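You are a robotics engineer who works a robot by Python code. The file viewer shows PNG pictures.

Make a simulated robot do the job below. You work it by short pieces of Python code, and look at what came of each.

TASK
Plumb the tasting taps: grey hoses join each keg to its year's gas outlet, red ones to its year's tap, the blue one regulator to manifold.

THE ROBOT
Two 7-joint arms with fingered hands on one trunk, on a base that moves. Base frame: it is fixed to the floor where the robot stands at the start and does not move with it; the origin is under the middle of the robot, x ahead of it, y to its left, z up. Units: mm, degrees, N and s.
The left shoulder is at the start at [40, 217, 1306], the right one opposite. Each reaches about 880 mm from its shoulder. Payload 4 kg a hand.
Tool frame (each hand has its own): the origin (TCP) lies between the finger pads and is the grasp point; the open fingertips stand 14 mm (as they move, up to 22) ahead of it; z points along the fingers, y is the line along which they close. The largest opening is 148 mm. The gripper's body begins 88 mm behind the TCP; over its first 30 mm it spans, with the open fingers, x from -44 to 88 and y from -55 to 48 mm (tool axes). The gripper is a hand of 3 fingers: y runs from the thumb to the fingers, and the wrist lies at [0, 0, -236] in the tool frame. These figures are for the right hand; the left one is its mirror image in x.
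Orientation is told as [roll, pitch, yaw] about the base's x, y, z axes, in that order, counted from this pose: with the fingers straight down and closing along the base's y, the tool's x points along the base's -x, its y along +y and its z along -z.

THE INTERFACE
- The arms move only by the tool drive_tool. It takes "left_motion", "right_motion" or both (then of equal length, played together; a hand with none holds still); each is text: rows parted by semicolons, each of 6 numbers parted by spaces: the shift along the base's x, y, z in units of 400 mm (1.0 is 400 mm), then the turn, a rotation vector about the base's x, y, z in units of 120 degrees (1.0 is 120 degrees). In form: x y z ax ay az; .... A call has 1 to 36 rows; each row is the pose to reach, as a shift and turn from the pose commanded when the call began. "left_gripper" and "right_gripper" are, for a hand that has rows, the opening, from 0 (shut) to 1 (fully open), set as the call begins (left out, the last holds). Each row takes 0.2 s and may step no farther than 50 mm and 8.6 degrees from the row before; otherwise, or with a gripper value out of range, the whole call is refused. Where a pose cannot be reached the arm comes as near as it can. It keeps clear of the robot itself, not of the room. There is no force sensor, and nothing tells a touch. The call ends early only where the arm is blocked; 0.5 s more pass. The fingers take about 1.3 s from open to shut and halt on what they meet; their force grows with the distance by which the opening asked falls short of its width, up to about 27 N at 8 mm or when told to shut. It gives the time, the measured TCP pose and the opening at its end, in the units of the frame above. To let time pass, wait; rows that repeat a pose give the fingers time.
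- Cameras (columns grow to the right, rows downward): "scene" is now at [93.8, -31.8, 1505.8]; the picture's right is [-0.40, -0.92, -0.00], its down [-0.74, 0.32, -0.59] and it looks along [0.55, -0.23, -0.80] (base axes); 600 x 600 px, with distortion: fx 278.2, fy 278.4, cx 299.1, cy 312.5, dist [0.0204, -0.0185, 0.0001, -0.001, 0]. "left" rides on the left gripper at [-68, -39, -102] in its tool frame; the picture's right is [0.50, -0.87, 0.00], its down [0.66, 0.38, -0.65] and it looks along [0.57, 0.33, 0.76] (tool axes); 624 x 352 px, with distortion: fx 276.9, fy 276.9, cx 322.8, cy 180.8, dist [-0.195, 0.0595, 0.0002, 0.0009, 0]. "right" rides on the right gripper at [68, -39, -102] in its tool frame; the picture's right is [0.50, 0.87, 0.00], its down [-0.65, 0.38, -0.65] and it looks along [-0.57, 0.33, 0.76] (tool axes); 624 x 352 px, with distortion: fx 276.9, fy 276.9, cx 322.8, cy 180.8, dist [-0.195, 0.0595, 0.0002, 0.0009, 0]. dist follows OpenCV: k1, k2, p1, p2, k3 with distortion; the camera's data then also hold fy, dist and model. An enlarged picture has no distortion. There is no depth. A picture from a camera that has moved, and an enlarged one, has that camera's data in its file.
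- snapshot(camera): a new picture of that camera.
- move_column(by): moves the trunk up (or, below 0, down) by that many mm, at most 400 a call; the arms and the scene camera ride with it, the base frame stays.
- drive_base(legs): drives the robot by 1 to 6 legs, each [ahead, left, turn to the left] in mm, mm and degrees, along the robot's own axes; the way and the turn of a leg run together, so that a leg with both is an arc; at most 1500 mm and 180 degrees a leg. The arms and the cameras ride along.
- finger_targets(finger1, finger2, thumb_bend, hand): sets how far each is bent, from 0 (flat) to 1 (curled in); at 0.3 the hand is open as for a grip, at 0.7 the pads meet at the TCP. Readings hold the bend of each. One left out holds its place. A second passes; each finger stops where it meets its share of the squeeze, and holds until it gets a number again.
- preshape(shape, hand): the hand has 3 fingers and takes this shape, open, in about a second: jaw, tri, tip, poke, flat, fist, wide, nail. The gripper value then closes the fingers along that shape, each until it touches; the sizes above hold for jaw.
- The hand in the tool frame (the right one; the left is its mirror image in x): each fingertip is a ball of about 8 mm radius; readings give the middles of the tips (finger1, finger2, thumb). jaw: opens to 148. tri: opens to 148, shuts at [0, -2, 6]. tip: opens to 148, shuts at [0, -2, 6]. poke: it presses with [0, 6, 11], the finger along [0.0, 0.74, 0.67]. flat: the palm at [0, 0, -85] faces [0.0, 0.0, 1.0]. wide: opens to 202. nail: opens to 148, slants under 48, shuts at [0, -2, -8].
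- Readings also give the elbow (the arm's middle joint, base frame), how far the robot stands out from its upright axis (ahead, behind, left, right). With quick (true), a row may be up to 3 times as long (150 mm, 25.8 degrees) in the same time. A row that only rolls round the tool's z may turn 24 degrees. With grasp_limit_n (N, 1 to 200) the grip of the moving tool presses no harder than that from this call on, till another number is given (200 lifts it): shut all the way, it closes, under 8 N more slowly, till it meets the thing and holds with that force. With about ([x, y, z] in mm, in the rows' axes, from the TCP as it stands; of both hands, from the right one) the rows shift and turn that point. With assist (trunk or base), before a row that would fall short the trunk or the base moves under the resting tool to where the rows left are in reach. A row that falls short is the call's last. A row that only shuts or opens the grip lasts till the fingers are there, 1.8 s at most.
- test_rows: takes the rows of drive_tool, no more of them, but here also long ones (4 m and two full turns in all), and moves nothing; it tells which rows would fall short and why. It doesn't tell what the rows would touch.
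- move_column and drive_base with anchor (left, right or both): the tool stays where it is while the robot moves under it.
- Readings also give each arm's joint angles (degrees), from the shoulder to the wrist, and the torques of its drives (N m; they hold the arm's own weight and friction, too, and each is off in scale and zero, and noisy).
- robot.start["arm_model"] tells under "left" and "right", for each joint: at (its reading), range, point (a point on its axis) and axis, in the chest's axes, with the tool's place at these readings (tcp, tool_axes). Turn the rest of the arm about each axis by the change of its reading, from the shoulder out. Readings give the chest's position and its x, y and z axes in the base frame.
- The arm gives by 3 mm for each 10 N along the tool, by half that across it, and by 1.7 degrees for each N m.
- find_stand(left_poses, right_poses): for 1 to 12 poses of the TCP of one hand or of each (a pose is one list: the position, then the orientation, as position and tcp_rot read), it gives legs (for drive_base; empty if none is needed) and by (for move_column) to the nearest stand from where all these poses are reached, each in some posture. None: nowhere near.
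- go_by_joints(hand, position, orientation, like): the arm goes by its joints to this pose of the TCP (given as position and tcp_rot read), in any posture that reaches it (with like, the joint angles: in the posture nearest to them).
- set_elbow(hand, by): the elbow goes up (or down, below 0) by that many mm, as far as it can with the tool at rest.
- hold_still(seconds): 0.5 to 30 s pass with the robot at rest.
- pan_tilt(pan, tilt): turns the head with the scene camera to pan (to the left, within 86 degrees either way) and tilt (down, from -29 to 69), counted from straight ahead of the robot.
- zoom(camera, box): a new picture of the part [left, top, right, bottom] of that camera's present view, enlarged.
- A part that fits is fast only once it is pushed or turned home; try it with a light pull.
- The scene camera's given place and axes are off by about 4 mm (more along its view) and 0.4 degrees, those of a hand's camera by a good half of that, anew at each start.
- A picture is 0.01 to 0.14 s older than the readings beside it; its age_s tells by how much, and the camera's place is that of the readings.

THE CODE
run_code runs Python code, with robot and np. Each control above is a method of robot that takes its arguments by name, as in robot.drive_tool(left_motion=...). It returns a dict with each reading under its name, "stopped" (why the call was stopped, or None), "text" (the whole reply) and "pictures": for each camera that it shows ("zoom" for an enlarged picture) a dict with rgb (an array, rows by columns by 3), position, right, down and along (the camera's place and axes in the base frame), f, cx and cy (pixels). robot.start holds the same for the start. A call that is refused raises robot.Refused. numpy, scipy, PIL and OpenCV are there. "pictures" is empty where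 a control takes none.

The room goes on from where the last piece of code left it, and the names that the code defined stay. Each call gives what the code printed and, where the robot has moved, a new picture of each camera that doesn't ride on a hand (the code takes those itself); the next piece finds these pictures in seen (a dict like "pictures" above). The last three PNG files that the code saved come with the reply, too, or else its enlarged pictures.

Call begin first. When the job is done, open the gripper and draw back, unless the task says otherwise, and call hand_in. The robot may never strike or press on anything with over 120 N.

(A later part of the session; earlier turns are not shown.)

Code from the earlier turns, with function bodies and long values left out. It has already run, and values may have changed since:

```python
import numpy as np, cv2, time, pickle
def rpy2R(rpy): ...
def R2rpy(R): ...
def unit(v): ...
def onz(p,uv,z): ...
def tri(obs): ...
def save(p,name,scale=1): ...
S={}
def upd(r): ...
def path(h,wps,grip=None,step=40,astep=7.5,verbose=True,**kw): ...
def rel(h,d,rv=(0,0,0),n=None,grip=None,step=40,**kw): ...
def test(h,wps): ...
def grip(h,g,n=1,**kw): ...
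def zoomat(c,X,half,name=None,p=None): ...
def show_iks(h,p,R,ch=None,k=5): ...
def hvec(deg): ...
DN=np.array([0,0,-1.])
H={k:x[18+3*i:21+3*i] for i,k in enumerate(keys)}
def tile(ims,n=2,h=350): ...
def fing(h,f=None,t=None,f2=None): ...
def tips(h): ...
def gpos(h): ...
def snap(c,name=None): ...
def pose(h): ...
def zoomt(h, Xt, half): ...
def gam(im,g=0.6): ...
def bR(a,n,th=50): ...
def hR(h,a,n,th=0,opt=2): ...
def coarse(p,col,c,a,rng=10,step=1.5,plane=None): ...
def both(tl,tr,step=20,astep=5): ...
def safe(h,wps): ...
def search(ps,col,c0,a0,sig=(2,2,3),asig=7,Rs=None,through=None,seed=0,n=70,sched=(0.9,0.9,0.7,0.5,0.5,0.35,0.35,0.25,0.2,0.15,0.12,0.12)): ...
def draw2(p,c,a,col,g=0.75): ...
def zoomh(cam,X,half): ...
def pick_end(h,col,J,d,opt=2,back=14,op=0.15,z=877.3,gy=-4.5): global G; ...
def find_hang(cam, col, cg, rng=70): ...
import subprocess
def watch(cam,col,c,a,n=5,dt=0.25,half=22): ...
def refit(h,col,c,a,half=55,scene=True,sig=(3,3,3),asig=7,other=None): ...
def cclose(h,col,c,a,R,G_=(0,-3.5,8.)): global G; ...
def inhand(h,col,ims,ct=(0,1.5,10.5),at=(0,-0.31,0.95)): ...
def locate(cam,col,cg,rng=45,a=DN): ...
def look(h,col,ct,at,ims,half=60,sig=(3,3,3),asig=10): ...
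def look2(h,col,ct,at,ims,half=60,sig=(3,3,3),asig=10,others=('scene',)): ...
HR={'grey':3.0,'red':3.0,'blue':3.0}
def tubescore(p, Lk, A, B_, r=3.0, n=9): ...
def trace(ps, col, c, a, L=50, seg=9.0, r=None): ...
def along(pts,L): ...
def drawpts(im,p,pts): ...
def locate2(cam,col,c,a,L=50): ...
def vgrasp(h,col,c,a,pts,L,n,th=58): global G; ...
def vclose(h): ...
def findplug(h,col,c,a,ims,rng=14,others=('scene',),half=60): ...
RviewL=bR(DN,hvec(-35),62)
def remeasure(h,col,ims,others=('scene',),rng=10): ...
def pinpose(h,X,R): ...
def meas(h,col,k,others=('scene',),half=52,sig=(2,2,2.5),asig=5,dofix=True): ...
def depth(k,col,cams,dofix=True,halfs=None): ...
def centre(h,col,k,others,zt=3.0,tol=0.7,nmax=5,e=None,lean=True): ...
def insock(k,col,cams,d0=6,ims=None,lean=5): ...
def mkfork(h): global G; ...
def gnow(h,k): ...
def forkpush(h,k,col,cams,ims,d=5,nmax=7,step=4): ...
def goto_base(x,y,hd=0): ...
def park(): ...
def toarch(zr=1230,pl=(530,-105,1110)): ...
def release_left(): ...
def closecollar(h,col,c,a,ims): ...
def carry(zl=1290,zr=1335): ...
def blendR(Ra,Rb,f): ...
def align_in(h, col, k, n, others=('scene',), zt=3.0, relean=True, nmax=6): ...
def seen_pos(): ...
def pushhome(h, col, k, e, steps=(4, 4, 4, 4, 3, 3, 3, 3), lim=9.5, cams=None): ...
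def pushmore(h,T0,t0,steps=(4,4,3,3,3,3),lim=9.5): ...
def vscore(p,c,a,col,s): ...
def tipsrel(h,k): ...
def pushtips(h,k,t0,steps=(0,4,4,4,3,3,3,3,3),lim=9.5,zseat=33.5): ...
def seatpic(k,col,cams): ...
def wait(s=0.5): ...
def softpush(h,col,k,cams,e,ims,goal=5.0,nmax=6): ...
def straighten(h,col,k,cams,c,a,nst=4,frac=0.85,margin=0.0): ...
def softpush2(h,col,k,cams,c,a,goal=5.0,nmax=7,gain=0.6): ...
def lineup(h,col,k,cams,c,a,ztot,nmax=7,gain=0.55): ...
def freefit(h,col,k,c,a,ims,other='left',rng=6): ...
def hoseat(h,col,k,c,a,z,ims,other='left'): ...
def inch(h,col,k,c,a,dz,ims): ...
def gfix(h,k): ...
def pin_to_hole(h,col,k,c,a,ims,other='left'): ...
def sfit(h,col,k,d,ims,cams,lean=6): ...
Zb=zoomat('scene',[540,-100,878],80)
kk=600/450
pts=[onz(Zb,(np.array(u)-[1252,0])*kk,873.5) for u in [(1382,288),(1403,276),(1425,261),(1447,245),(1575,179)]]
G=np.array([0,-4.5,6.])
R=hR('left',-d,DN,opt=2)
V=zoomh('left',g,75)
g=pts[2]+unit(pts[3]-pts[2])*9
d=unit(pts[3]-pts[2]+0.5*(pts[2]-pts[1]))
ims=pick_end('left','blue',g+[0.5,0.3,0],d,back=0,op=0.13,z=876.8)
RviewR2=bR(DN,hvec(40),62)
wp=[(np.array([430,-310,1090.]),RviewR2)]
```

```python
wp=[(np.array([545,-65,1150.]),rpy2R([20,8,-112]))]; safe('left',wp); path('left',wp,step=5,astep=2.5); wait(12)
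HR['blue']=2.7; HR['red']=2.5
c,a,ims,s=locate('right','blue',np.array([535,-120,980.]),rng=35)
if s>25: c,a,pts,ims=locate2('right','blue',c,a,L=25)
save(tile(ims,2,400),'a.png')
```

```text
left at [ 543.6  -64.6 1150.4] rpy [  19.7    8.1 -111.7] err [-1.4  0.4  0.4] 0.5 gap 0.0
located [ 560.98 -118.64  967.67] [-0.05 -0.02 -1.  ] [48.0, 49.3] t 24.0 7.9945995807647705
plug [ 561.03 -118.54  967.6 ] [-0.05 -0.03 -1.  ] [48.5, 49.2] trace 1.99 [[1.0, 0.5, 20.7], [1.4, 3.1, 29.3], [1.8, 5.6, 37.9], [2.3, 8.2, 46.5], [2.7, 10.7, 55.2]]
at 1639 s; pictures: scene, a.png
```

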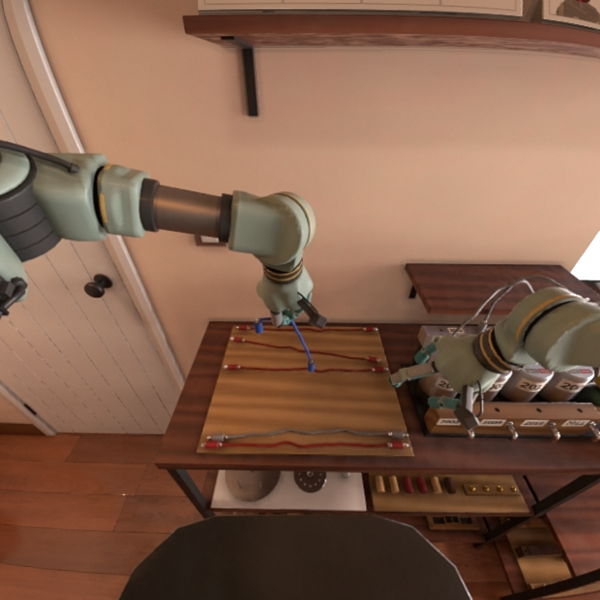

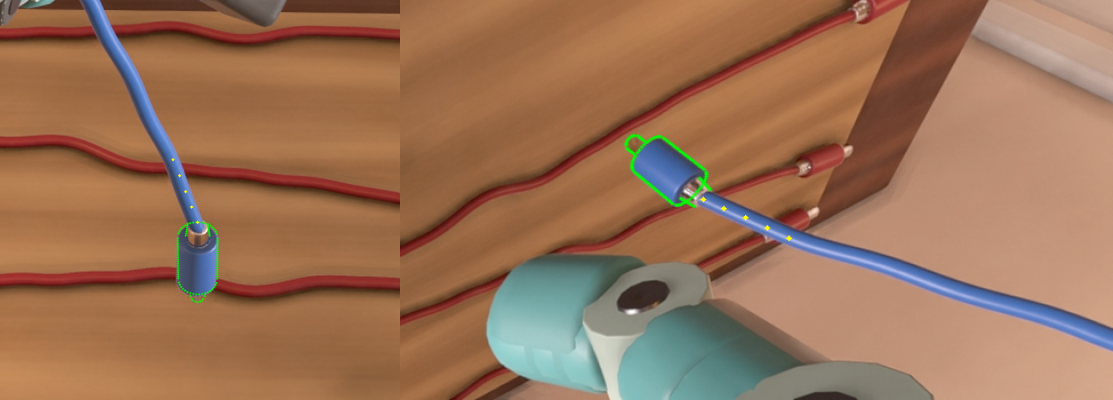

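```python
h='right'
c,R,ims=vgrasp(h,'blue',c,a,pts,13,hvec(50),th=50); print(R2rpy(R)); save(tile(ims,2,300),'a.png')
```

```text
plug [ 562.64 -117.8   969.53] [-0.03  0.01 -1.  ] [51.6] tool [ 0.98  6.58 41.05] [ 0.1  -0.56  0.83]
err [-1.21  2.68  0.07]
[ 32.84  -4.27 -40.  ]
at 1649 s; pictures: scene, a.png
```

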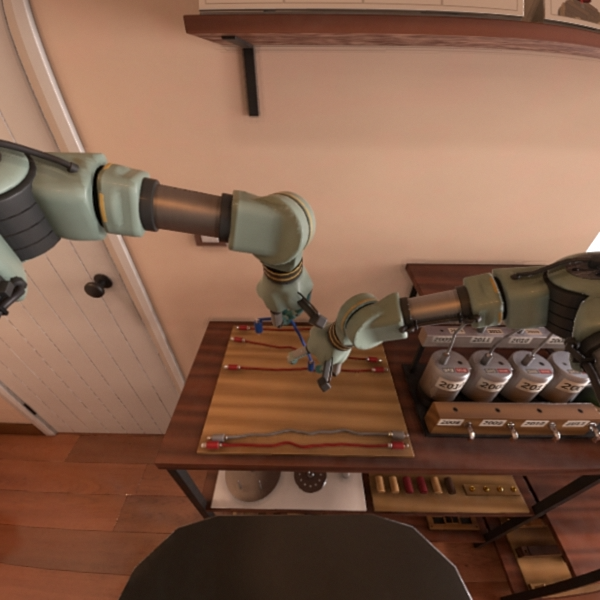

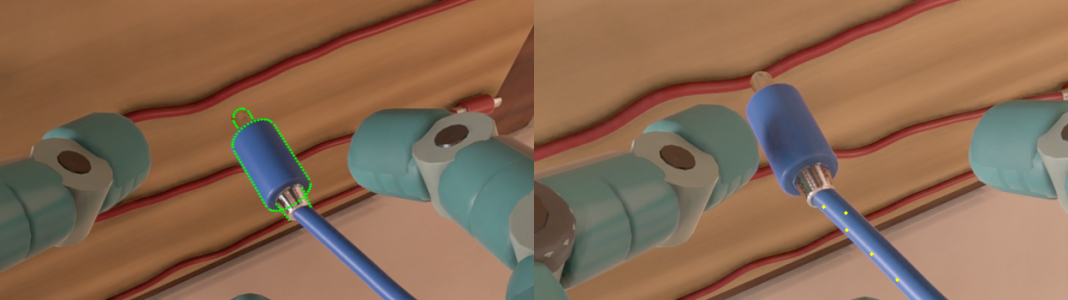

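```python
def vclose(h,tt=0.705):
    fing(h,0.66,0.60); fing(h,0.71,None); fing(h,None,0.665); fing(h,None,tt); wait(1)
    print('tips',tips(h).ravel(),S[h+'_bend'])
ims=[]; c,a=closecollar(h,'blue',c,a,ims); ims.append(gam(zoomt(h,[0,0,-10],90)['rgb'])); ims.append(zoomat('scene',gpos(h),40)['rgb']); save(tile(ims,3,300),'a.png')
```

```text
plug [ 560.88 -116.6   969.58] [-0.07 -0.   -1.  ] [57.8] tool (array([  1.12, -22.96,  25.37]), array([ 0.13, -0.58,  0.81]))
[-0.03 -3.41 -1.04]
tips [  6.8   4.8   6.2  -5.9   6.1   5.8   0.  -14.1   8.2] [0.7, 0.7, 0.69]
plug [ 570.36 -109.47  973.73] [ 0.32  0.24 -0.92] [31.7] tool (array([ 0.44, -9.27, 29.23]), array([-0.02, -0.17,  0.99]))
at 1656 s; pictures: scene, a.png
```

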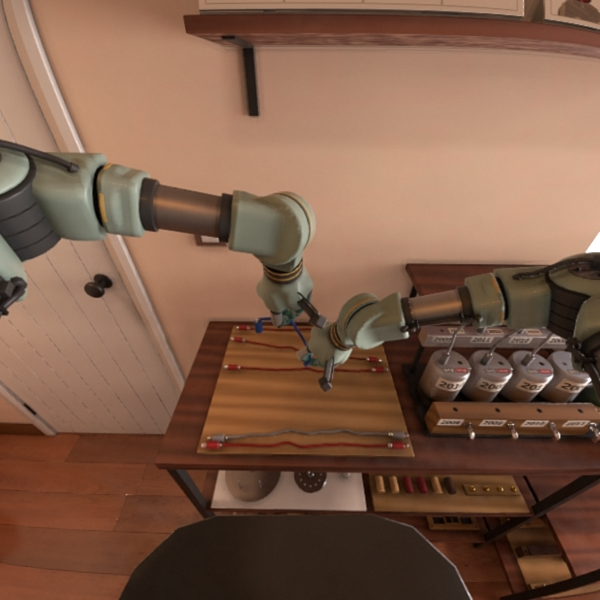

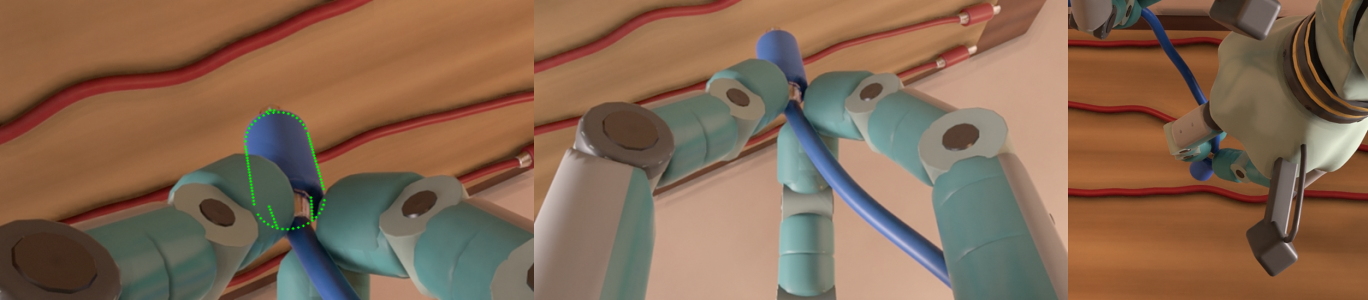

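```python
pr,Rr0=pose('right'); pl,Rl0=pose('left'); Rr=bR(DN,hvec(75),57); Pr=np.array([520,-215,1130.])
v0=pl-pr; v1=np.array([32,122,5.]); Rl1=rpy2R([0,0,-100])
segs=[]
for f in (0.33,0.66,1.0):
    v=unit(unit(v0)*(1-f)+unit(v1)*f)*(np.linalg.norm(v0)*(1-f)*0.96+np.linalg.norm(v1)*f); p=pr+(Pr-pr)*f
    segs.append(((p+v,blendR(Rl0,Rl1,f)),(p,blendR(Rr0,Rr,f))))
safe('left',[s_[0] for s_ in segs]); safe('right',[s_[1] for s_ in segs])
for s_ in segs: both(*s_,step=10,astep=3)
wait(); print(tips('right').ravel()); i0=zoomat('scene',[530,-160,1130],70)['rgb']
grip('left',0.3,3); wait(); rel('left',[0,45,25],n=5)
wp=[(np.array([440,-10,1130.]),RviewL)]; safe('left',wp); path('left',wp,grip=0.5,step=20); wait(12)
save(tile([i0,zoomat('scene',[530,-160,1100],70)['rgb'],gam(snap('left')['rgb'])],3,400),'a.png')
```

```text
left at [ 549.3  -56.6 1155.9] err [0.54 0.1  0.94] 0.3 q [ 113.   15. -107.   94.  124.  -90.   84.] elbow [ 378.  196. 1431.]
right at [ 548.5 -147.6 1046.3] err [-0.85  0.    1.21] 0.2 q [ 102.   35. -117.  109.   89.  -44.   33.] elbow [ 355. -490. 1350.]
left at [ 553.3  -61.5 1141.7] err [-1.52 -1.43 -1.14] 0.2 q [ 111.   12. -108.   85.  132.  -93.   82.] elbow [ 389.  185. 1416.]
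right at [ 534.6 -180.3 1086.5] err [-0.29  0.5  -0.41] 0.3 q [ 107.   41. -115.  109.  109.  -47.    9.] elbow [ 331. -517. 1369.]
left at [ 553.5  -91.7 1136.5] err [1.5 1.3 1.5] 0.3 q [ 109.    6. -108.   73.  142.  -97.   82.] elbow [ 395.  139. 1408.]
right at [ 520.2 -214.6 1128.9] err [ 0.2  0.4 -1.1] 0.2 q [ 108.   48. -110.  107.  129.  -59.   -8.] elbow [ 301. -548. 1368.]
[ 8.7  8.8  7.5 -5.8  8.6  6.3 -0.6 -7.7  5.5]
left at [ 441.9   -7.6 1129.1] rpy [  27.8   -0.1 -125.2] err [ 1.9  2.4 -0.9] 0.3 gap 73.5
at 1683 s; pictures: scene, a.png
```

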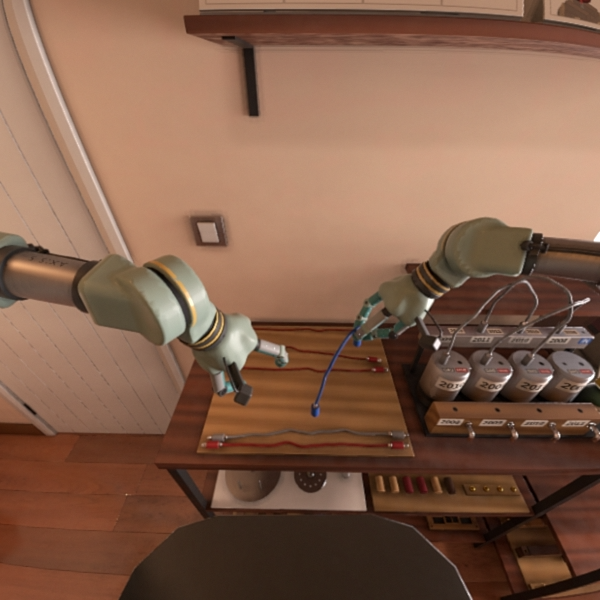

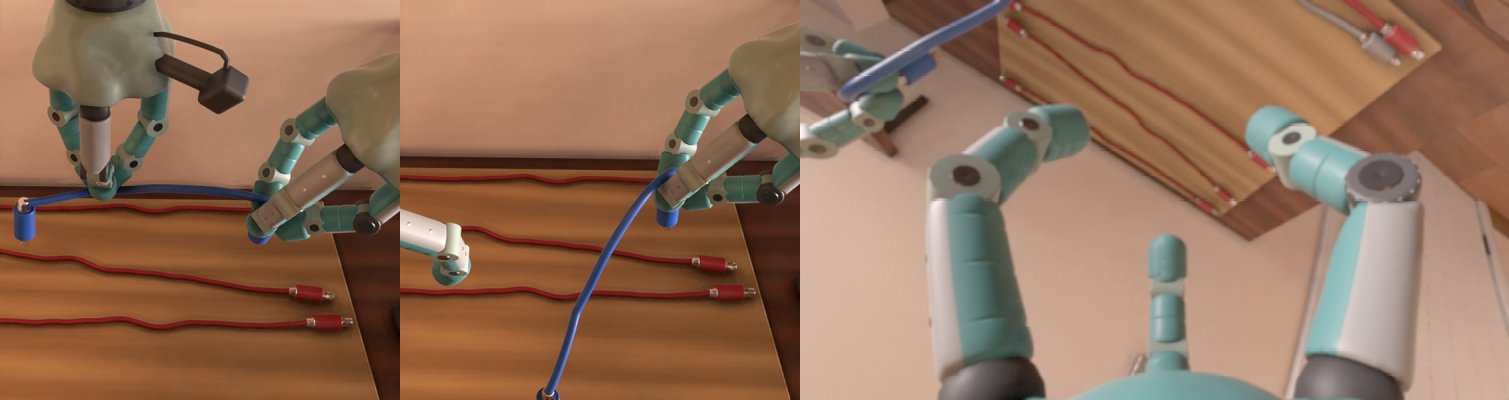

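```python
print(tips('right').ravel()); rel('right',[70,0,50],n=14); wait(14)
sc_=snap('scene'); pl_=snap('left')
save(tile([zoomat('scene',[540,-160,1100],70)['rgb'],gam(pl_['rgb']),gam(zoomt('right',[0,0,0],70)['rgb'])],3,400),'a.png'); print(tips('right').ravel())
```

```text
[11.3  4.   7.2 -9.7  4.1  5.9 -0.2 -8.   5.5]
[11.3  4.   7.2 -9.7  4.1  5.9 -0.2 -8.   5.5]
at 1700 s; pictures: scene, a.png
```

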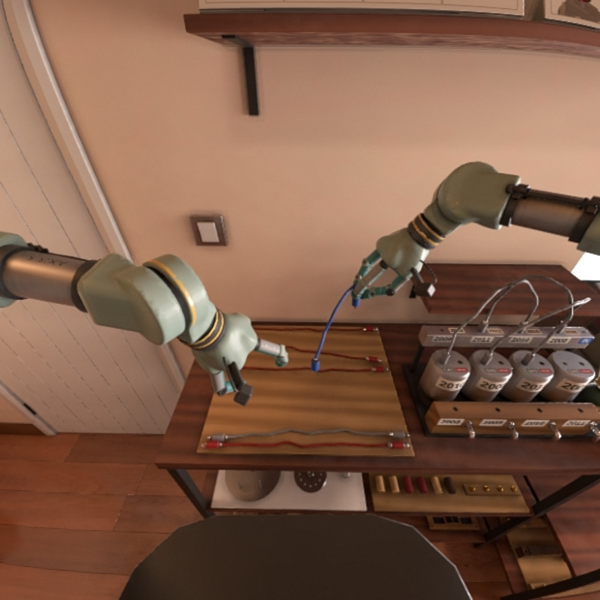

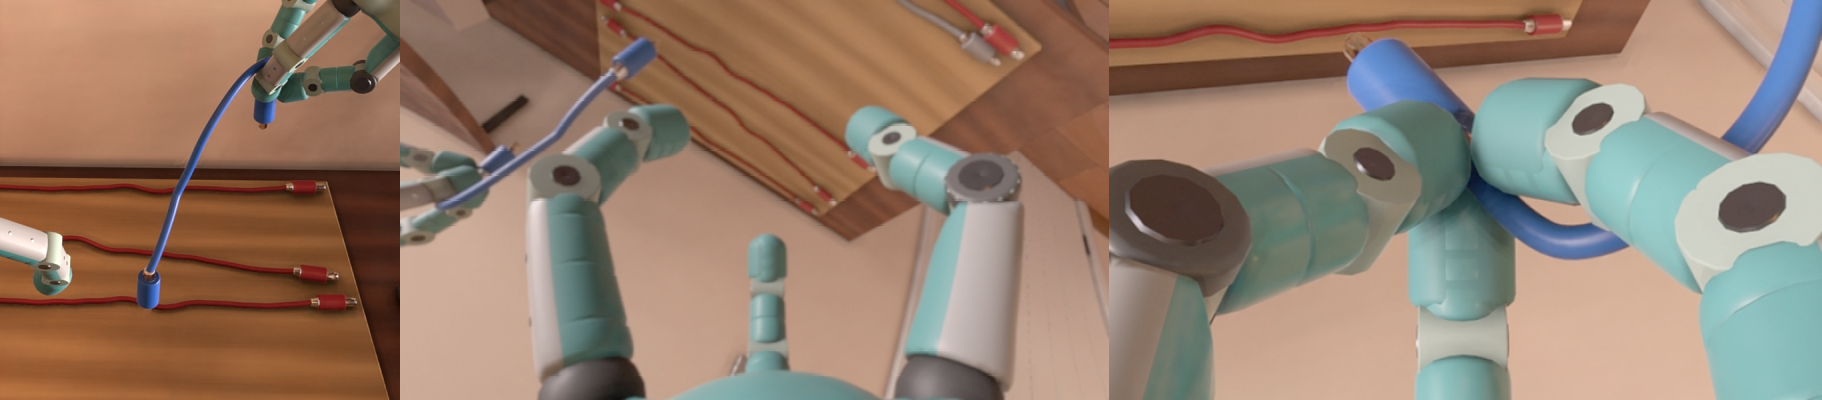

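```python
X,res=tri([(sc_,(316,366)),(pl_,((635-400)*352/400,58*352/400))]); print(X,res)
c,a,ims,s=locate('left','blue',X,rng=10)
c,a,pts,ims=locate2('left','blue',c,a,L=25); print(along(pts,13))
h='left'; c,R,im=vgrasp(h,'blue',c,a,pts,13,hvec(-48),th=48); print(R2rpy(R),tips('right').ravel()); save(tile(ims+im,2,300),'a.png')
```

```text
[ 484.07 -121.75 1064.27] [1.44 1.44]
located [ 483.35 -119.92 1068.05] [ 0.04 -0.01 -1.  ] [48.6, 49.9] t 0.0 5.0548295974731445
plug [ 482.62 -119.88 1068.25] [-0.06  0.02 -1.  ] [51.6, 51.8] trace 1.87 [[1.3, -0.4, 20.7], [5.3, -3.4, 28.1], [11.7, -7.1, 33.4], [17.9, -9.9, 39.2], [23.3, -13.1, 45.6]]
(array([ 486.15, -121.98, 1093.04]), array([-0.55,  0.36, -0.75]))
plug [ 482.11 -120.13 1068.43] [-0.05  0.01 -1.  ] [51.9] tool [ 1.18  9.78 38.87] [ 0.06 -0.41  0.91]
err [ 2.06  0.23 -0.45]
[  22.04   -5.36 -138.  ] [11.3  4.   7.2 -9.7  4.1  5.9 -0.2 -8.   5.5]
at 1708 s; pictures: scene, a.png
```

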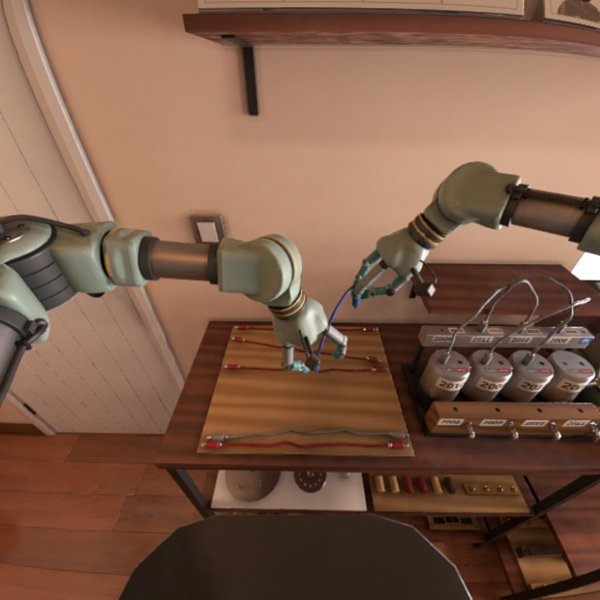

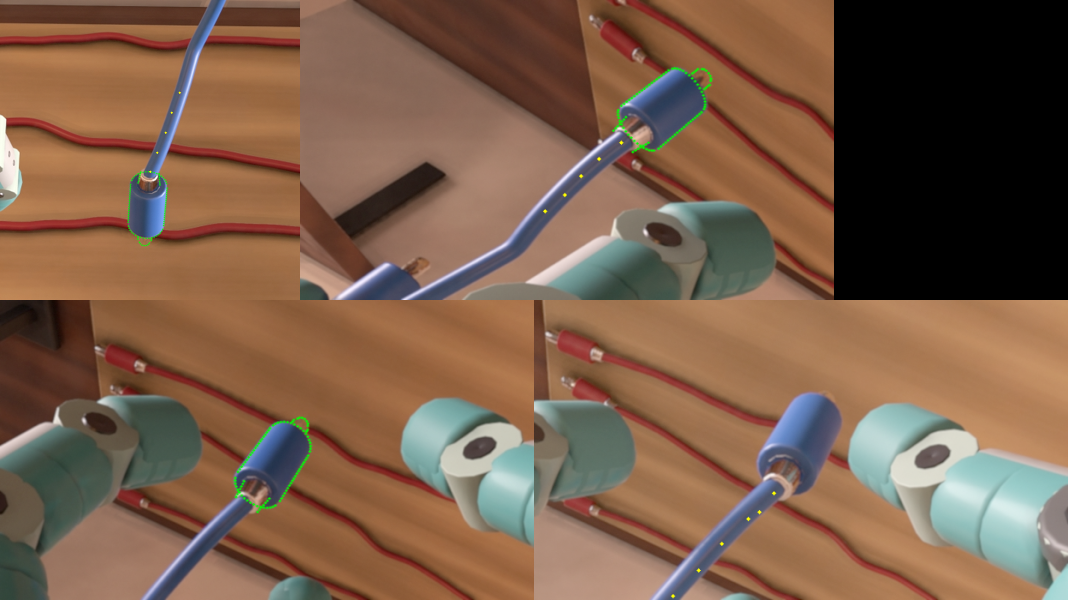

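```python
def pinch2(h,col,c,a,ims,Jt=(0,1.5,9.5)):
    Jt=np.array(Jt)
    for i in range(3):
        c,a=findplug(h,col,c,a,[],rng=6,others=(),half=60); P,R_=pose(h); cur=R_.T@(c-20.7*a-P); print('J tool',cur)
        if np.linalg.norm(cur-Jt)<1.3: break
        rel(h,R_@(cur-Jt)*0.9,n=3); wait(2)
    fing(h,0.665,0.60); fing(h,0.715,None); print(tips(h).ravel()); fing(h,None,0.675); wait(1)
    c,a=findplug(h,col,c,a,ims,rng=8,others=(),half=55); P,R_=pose(h); print('J tool',R_.T@(c-20.7*a-P),tips(h).ravel())
    return c,a
ims=[]; c,a=pinch2('left','blue',c,a,ims); ims.append(gam(zoomt('left',[0,0,0],70)['rgb'])); ims.append(zoomat('scene',[530,-160,1120],60)['rgb']); save(tile(ims,3,330),'a.png')
```

```text
plug [ 481.95 -120.68 1069.42] [ 0.   -0.02 -1.  ] [51.6] tool (array([ -1.1 , -19.33,  26.03]), array([ 0.09, -0.36,  0.93]))
J tool [ -2.93 -11.9    6.8 ]
plug [ 482.51 -119.77 1068.29] [ 0.11 -0.03 -0.99] [49.5] tool (array([ 2.49, -7.62, 30.22]), array([ 0.16, -0.28,  0.95]))
J tool [-0.73 -1.84 10.6 ]
plug [ 482.19 -119.62 1068.87] [ 0.11 -0.05 -0.99] [51.5] tool (array([ 3.64, -6.03, 29.22]), array([ 0.14, -0.27,  0.95]))
J tool [ 0.78 -0.51  9.48]
[ -8.1   4.5   6.5   7.6   4.    6.2   0.3 -26.9   5.7]
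plug [ 475.3  -118.22 1063.94] [ 0.54 -0.16 -0.83] [41.6] tool (array([-0.32, -8.65, 31.62]), array([0.36, 0.15, 0.92]))
J tool [ -7.87 -11.73  12.59] [ -8.1   4.5   6.5   7.6   4.    6.2  -0.8 -14.    6. ]
at 1722 s; pictures: scene, a.png
```

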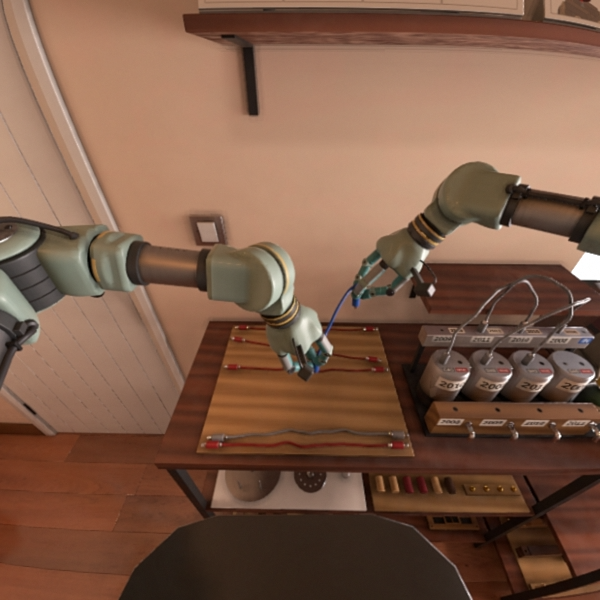

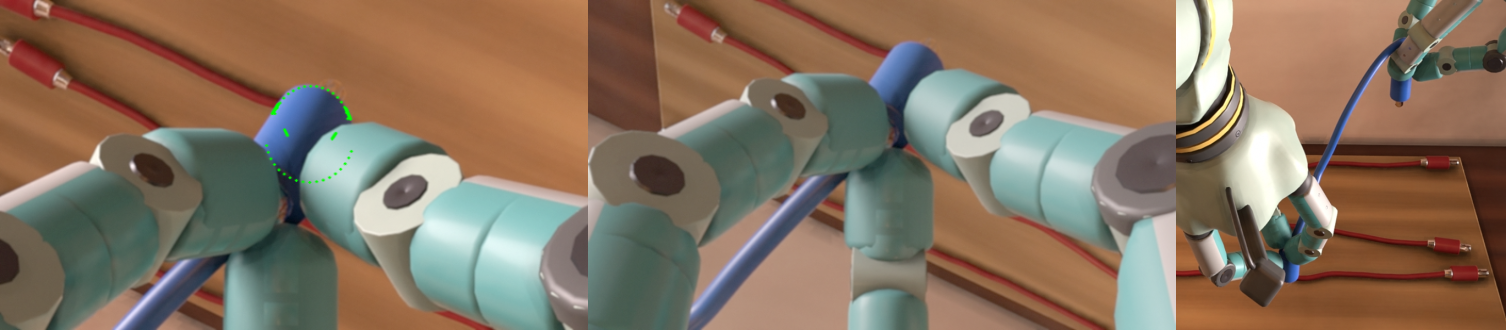

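```python
grip('left',0.4,2); wait(6)
c=np.array([482.2,-119.6,1068.9]); a=DN
def vplace(h,col,c,a,Jt,other='scene'):
    Jt=np.array(Jt)
    for i in range(3):
        V=zoomh(h,c,60); c=coarse(V,col,c,a,6,1.5); c,a,sc=search([V],col,c,unit(a+2*DN),sig=(2,2,2),asig=2.5); P,R_=V['tcp']; cur=R_.T@(c-20.7*a-P); print('J tool',cur,a,sc)
        if np.linalg.norm(cur-Jt)<1.5: break
        rel(h,R_@(cur-Jt)*0.9,n=3); wait(2)
    return c,a,draw2(V,c,a,col)
c,a,im=vplace('left','blue',c,a,(0,-5,5.5))
vclose('left'); ims=[im,gam(zoomt('left',[0,0,0],70)['rgb']),zoomat('scene',[530,-160,1120],60)['rgb']]; save(tile(ims,3,330),'a.png')
```

```text
J tool [ 1.14  5.36 10.95] [-0.01 -0.01 -1.  ] [49.7]
J tool [-0.27 -4.99  6.28] [ 0.   -0.01 -1.  ] [48.2]
tips [ -8.1   5.8   6.8   8.8   6.4   6.5   0.  -12.9   7.9] [0.68, 0.68, 0.7]
at 1737 s; pictures: scene, a.png
```

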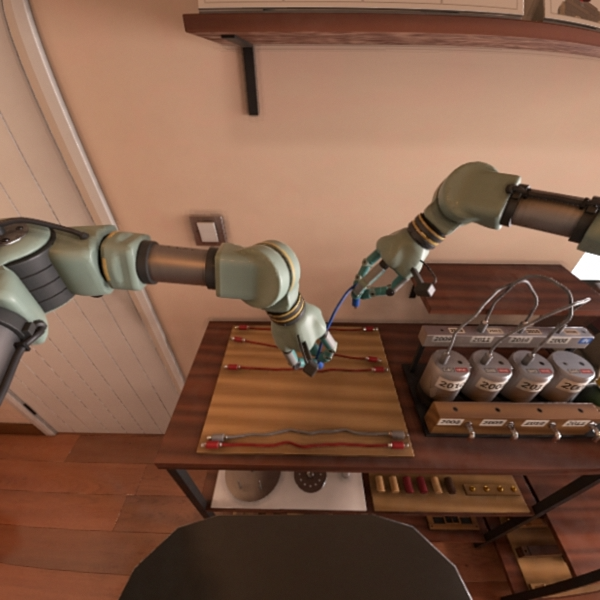

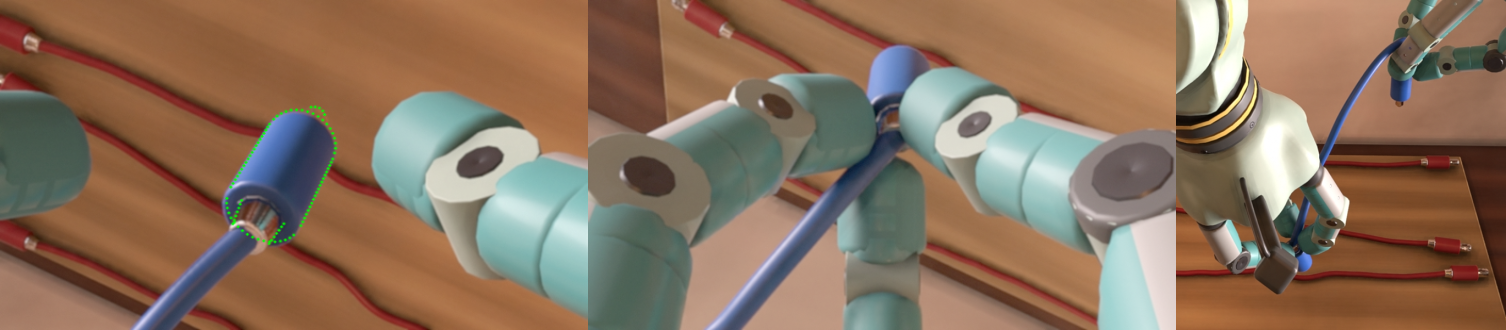

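```python
G=np.array([0,5.,6.5])
Rl=bR(DN,hvec(-10),50); Rr=bR(DN,hvec(62),60)
tl=(np.array([545,-150,1280.])-Rl@G,Rl); tr=(np.array([545,-292,1335.])-Rr@G,Rr)
pl,Rl0=pose('left'); pr,Rr0=pose('right'); v0=pr-pl; v1=tr[0]-tl[0]; segs=[]
for f in (0.33,0.66,1.0):
    v=unit(unit(v0)*(1-f)+unit(v1)*f)*(np.linalg.norm(v0)*(1-f)+np.linalg.norm(v1)*f); p=pl+(tl[0]-pl)*f
    segs.append(((p,blendR(Rl0,Rl,f)),(p+v,blendR(Rr0,Rr,f))))
safe('left',[s_[0] for s_ in segs]); safe('right',[s_[1] for s_ in segs])
for s_ in segs: both(*s_,step=12,astep=3)
wait(1); print(tips('left').ravel(),tips('right').ravel())
save(tile([gam(zoomt('left',[0,0,5],70)['rgb']),gam(zoomt('right',[0,0,5],70)['rgb']),zoomat('scene',[545,-220,1320],70)['rgb']],3,330),'a.png')
```

```text
left at [ 500.1 -129.1 1159.1] err [-2.14  1.01  2.33] 0.2 q [109.  18. -99. 111. 104. -75.  83.] elbow [ 383.  218. 1408.]
right at [ 577.6 -251.1 1236.7] err [-0.16 -0.57  1.46] 0.3 q [ 116.   43. -106.   87.  147.  -78.  -10.] elbow [ 306. -531. 1414.]
left at [ 520.  -141.7 1216.9] err [ 0.58 -2.48 -1.43] 0.4 q [ 119.   13. -101.  108.  105.  -79.   99.] elbow [ 366.  185. 1458.]
right at [ 560.9 -279.5 1285.9] err [ 1.07 -0.28 -1.8 ] 0.4 q [ 124.   46. -108.   87.  152.  -84.   -4.] elbow [ 276. -542. 1441.]
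left at [ 537.  -148.2 1281.4] err [-0.11  0.41 -0.37] 0.4 q [ 127.    8. -103.  102.  109.  -85.  113.] elbow [ 341.  149. 1509.]
right at [ 541.1 -296.8 1341.1] err [-0.34  1.89  2.97] 0.3 q [ 132.   47. -109.   87.  156.  -91.    4.] elbow [ 251. -545. 1469.]
[-10.    6.3   6.6   8.8   6.4   6.5   0.  -12.9   7.9] [11.3  4.   7.2 -9.7  4.1  5.9 -0.6 -7.1  6.1]
at 1744 s; pictures: scene, a.png
```

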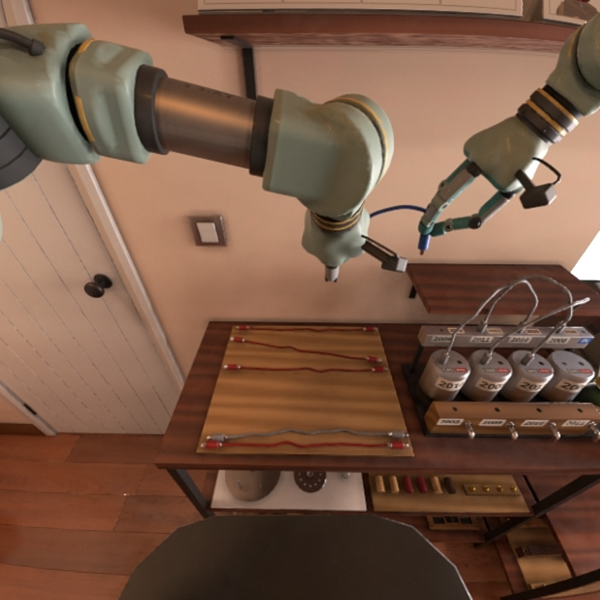

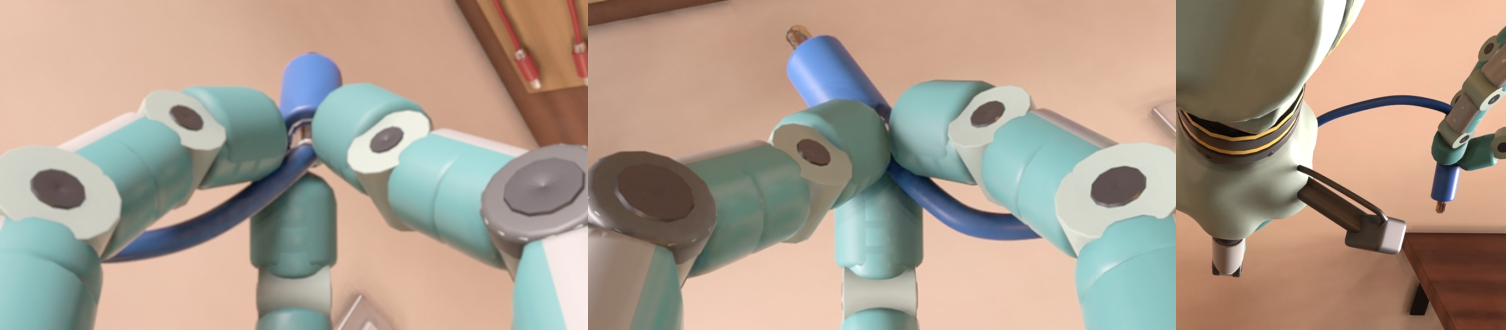

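```python
goto_base(12,-540); wait(1)
Zs=zoomat('scene',[600,-880,1000],90); pr_=snap('right'); pl_=snap('left')
save(tile([Zs['rgb'],gam(pr_['rgb']),gam(pl_['rgb'])],3,420),'a.png')
```

```text
base [9.5, -535.8, 0.2] None
at 1762 s; pictures: scene, a.png
```

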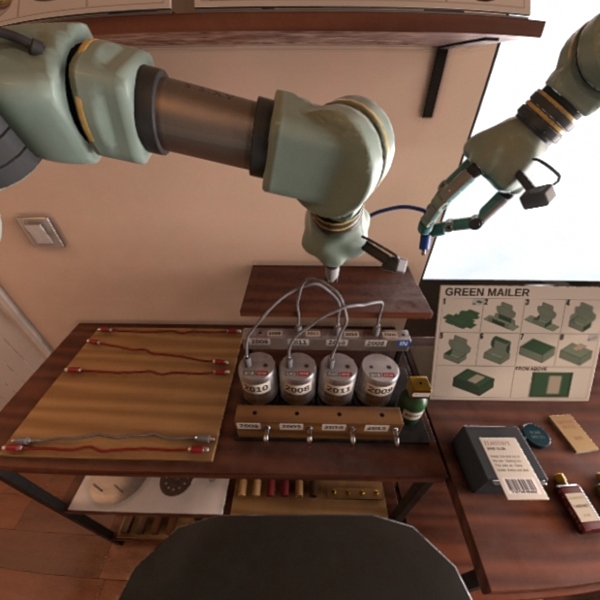

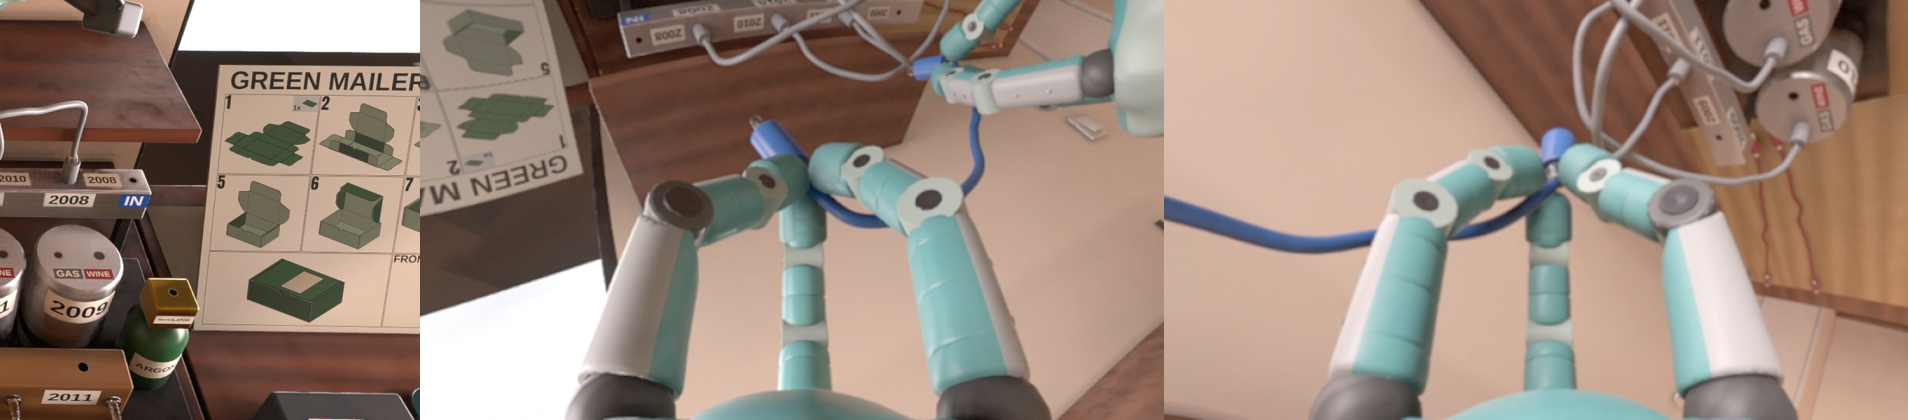

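```python
print(onz(Zs,np.array([200,330])*600/420,860),tri([(Zs,np.array([218,66])*600/420),(pr_,np.array([162,172])*352/420)]))
k='MIN'; Rf=bR(DN,hvec(0),47); Rr=bR(DN,hvec(65),58)
L1=(H[k]+[-50,0,235]-Rf@G,Rf); R1=(H[k]+[-50,-142,290]-Rr@G,Rr)
L2=(H[k]+[-45,0,85]-Rf@G,Rf); R2=(H[k]+[-35,-142,145]-Rr@G,Rr)
L3=(H[k]+[0,0,22]-Rf@G,Rf); R3=(H[k]+[-10,-142,100]-Rr@G,Rr)
print(test('left',[L1,L2,L3])); print(test('right',[R1,R2,R3])); show_iks('left',*L3)
```

```text
[ 543.69 -892.15  860.  ] (array([ 695.63, -886.8 , 1120.29]), array([0.31, 0.31]))
left hand would fall short: row 1, 2, 3 (row 1: the arm would meet the robot's body; short by 48.0 mm and 2.0 degrees; no clear posture reaches the last pose from here; it does with the base 0.0 mm ahead and -100.0 to the left; it does with the tool turned by [-8.0, -11.0, -7.0] degrees about the base axes; with assist the robot looks for a place from which the rows are in reach)
left fingertips at the last pose, as now bent (base frame): [[612.0, -803.0, 1057.0], [612.0, -784.0, 1057.0], [599.0, -793.0, 1043.0]]
every row is in reach
right fingertips at the last pose, as now bent (base frame): [[590.0, -931.0, 1134.0], [608.0, -940.0, 1135.0], [596.0, -945.0, 1130.0]]
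at 1766 s; pictures: scene
```

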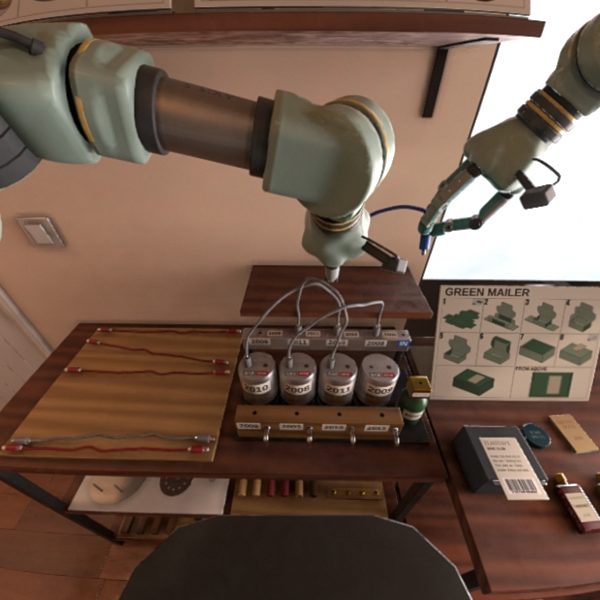

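```python
print(robot.start['stands out'],S['stands out'],S['chest position'],S['chest axes'])
def PP(w): return [float(x) for x in w[0]]+[float(x) for x in R2rpy(w[1])]
try:
    r=robot.find_stand(left_poses=[PP(L2),PP(L3)],right_poses=[PP(R2),PP(R3)]); print(r['text'][:600])
except Exception as ex: print(ex)
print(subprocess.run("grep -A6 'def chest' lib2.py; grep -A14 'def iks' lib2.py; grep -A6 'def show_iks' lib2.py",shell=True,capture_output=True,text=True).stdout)
```

```text
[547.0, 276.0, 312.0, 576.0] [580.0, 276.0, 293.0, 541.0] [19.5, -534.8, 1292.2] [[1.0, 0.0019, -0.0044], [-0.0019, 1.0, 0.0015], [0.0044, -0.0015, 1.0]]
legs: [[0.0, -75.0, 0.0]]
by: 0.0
at 1770 s; pictures: scene
```

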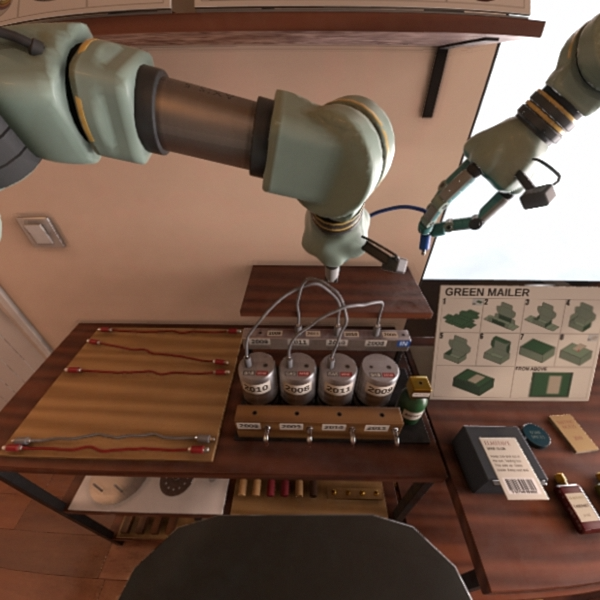

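```python
upd(robot.pan_tilt(pan=-60,tilt=69)); Hs=snap('scene'); save(gam(Hs['rgb']),'a.png',1.5) if False else save(tile([gam(Hs['rgb'])],1,900),'a.png'); print(Hs['position'])
```

```text
[  67.23 -587.26 1478.65]
at 1776 s; pictures: scene, a.png
```

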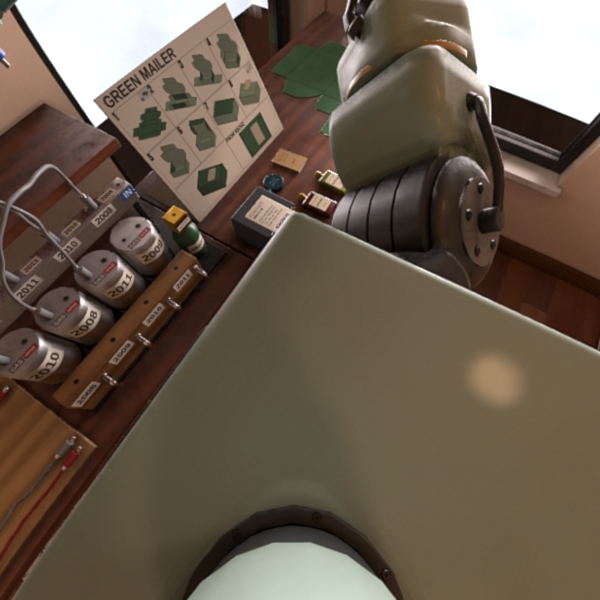

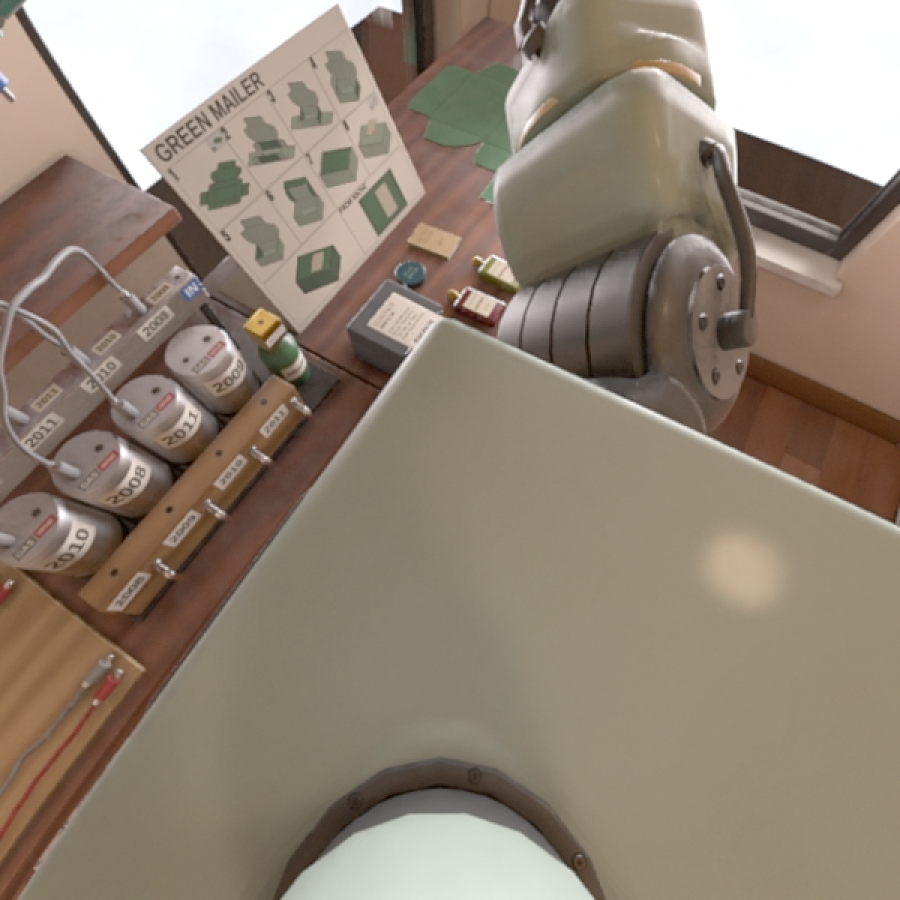

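```python
r=robot.pan_tilt(pan=0,tilt=40)
upd(r)
import inspect, types
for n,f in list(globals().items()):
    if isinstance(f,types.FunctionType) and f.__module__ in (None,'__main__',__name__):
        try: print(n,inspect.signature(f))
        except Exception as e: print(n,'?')
print(r['text'])
```

```text
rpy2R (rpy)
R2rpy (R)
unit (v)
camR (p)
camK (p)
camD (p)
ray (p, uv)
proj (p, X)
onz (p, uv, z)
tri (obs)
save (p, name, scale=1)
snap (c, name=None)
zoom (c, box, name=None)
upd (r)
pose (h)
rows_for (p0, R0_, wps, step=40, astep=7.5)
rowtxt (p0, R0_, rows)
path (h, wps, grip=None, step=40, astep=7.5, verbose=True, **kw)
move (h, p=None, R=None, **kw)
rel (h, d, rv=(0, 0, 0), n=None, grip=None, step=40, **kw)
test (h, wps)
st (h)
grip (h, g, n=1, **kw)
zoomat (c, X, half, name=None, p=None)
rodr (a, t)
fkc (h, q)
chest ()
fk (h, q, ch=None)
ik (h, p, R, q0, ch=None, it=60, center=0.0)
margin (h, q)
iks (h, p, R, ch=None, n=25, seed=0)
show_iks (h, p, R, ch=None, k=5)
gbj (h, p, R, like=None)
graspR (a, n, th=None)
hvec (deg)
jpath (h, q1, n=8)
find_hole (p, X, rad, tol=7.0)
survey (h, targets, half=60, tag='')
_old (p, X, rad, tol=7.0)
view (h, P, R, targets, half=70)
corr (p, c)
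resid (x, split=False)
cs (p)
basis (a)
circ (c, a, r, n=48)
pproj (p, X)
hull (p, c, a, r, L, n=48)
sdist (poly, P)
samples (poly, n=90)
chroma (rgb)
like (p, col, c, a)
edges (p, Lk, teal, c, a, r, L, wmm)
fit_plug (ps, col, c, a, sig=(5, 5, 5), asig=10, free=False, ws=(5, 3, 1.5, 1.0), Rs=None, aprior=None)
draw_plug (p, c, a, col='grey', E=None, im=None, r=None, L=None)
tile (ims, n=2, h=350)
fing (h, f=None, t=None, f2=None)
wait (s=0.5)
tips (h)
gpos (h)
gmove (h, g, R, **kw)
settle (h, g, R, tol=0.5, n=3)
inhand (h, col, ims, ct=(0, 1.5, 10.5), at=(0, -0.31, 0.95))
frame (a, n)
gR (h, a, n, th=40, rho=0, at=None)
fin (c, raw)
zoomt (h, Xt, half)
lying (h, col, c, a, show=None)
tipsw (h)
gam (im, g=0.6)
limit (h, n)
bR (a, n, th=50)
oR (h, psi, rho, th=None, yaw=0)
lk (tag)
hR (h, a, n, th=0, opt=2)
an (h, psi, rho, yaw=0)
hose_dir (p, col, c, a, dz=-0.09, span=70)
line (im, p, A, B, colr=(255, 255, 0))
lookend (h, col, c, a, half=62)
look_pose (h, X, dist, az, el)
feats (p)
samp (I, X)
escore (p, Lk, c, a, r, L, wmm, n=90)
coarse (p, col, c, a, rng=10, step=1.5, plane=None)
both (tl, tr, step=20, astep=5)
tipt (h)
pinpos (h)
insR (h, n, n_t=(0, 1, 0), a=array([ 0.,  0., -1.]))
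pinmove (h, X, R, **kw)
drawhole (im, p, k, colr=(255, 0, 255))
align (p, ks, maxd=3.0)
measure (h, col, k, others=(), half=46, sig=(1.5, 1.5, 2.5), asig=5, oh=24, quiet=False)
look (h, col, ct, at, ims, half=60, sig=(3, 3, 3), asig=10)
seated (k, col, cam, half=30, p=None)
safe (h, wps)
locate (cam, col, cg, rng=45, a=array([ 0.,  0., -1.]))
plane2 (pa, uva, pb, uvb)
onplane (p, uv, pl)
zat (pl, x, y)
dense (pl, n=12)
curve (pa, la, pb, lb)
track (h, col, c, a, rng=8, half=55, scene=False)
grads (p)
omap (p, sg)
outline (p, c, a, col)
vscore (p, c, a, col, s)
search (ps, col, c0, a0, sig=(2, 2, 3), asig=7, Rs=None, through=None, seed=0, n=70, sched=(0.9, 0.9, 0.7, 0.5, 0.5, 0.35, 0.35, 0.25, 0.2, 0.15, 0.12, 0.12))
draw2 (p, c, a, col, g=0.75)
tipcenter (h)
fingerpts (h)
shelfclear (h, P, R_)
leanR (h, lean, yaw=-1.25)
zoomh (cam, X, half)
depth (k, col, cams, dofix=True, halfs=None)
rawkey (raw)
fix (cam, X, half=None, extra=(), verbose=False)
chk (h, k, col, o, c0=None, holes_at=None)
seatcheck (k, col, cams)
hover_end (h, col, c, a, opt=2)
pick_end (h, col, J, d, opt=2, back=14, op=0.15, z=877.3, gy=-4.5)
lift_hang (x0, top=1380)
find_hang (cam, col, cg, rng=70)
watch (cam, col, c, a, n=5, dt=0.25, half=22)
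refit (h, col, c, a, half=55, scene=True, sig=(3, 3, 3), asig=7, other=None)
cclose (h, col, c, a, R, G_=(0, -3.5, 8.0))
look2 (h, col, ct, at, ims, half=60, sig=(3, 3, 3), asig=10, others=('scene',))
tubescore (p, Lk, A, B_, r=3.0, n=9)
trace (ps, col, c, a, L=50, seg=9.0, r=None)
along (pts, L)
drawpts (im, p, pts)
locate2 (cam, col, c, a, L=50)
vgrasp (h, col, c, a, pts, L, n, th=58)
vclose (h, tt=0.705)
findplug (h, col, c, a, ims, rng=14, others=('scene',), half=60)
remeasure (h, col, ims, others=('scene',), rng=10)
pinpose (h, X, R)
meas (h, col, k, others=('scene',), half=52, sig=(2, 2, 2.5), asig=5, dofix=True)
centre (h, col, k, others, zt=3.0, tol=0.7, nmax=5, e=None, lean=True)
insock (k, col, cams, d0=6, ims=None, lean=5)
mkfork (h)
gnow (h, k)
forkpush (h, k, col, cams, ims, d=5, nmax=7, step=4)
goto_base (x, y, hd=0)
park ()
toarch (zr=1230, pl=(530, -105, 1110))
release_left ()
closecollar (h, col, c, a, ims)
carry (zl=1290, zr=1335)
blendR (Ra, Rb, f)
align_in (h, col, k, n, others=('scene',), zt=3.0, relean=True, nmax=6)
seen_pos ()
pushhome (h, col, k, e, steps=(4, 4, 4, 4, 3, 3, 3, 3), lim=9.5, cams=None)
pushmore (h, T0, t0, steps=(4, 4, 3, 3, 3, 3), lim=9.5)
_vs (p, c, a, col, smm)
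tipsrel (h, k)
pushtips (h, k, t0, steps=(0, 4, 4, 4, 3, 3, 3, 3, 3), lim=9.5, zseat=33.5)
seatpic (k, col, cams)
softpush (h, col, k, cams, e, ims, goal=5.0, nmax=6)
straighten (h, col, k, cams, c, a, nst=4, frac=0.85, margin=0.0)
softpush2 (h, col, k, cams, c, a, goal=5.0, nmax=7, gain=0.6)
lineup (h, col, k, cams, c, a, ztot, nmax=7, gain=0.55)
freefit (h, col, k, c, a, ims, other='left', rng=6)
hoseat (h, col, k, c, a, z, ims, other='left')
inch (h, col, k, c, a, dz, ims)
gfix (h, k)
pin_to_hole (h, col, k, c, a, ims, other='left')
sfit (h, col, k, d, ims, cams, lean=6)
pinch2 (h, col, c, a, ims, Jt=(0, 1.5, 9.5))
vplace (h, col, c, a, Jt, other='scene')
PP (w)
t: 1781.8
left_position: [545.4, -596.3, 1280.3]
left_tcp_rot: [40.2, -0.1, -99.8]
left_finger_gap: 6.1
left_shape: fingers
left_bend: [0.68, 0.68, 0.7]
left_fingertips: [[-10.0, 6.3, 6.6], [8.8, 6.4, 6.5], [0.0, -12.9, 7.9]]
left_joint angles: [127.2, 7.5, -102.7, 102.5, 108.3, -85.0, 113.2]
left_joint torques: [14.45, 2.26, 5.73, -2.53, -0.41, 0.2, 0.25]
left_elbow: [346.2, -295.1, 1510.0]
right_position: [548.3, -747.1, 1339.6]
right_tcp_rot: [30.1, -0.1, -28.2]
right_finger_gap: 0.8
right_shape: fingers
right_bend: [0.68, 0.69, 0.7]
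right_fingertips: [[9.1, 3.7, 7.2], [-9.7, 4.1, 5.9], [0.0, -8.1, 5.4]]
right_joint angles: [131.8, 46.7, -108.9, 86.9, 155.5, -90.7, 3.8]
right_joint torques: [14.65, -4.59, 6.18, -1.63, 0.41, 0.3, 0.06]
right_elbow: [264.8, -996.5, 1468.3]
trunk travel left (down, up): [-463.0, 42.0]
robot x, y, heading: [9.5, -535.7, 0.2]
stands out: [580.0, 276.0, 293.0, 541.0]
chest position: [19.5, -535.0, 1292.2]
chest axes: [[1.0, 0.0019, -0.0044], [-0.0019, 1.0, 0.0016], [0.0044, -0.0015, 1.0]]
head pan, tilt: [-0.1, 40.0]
at 1782 s; pictures: scene
```

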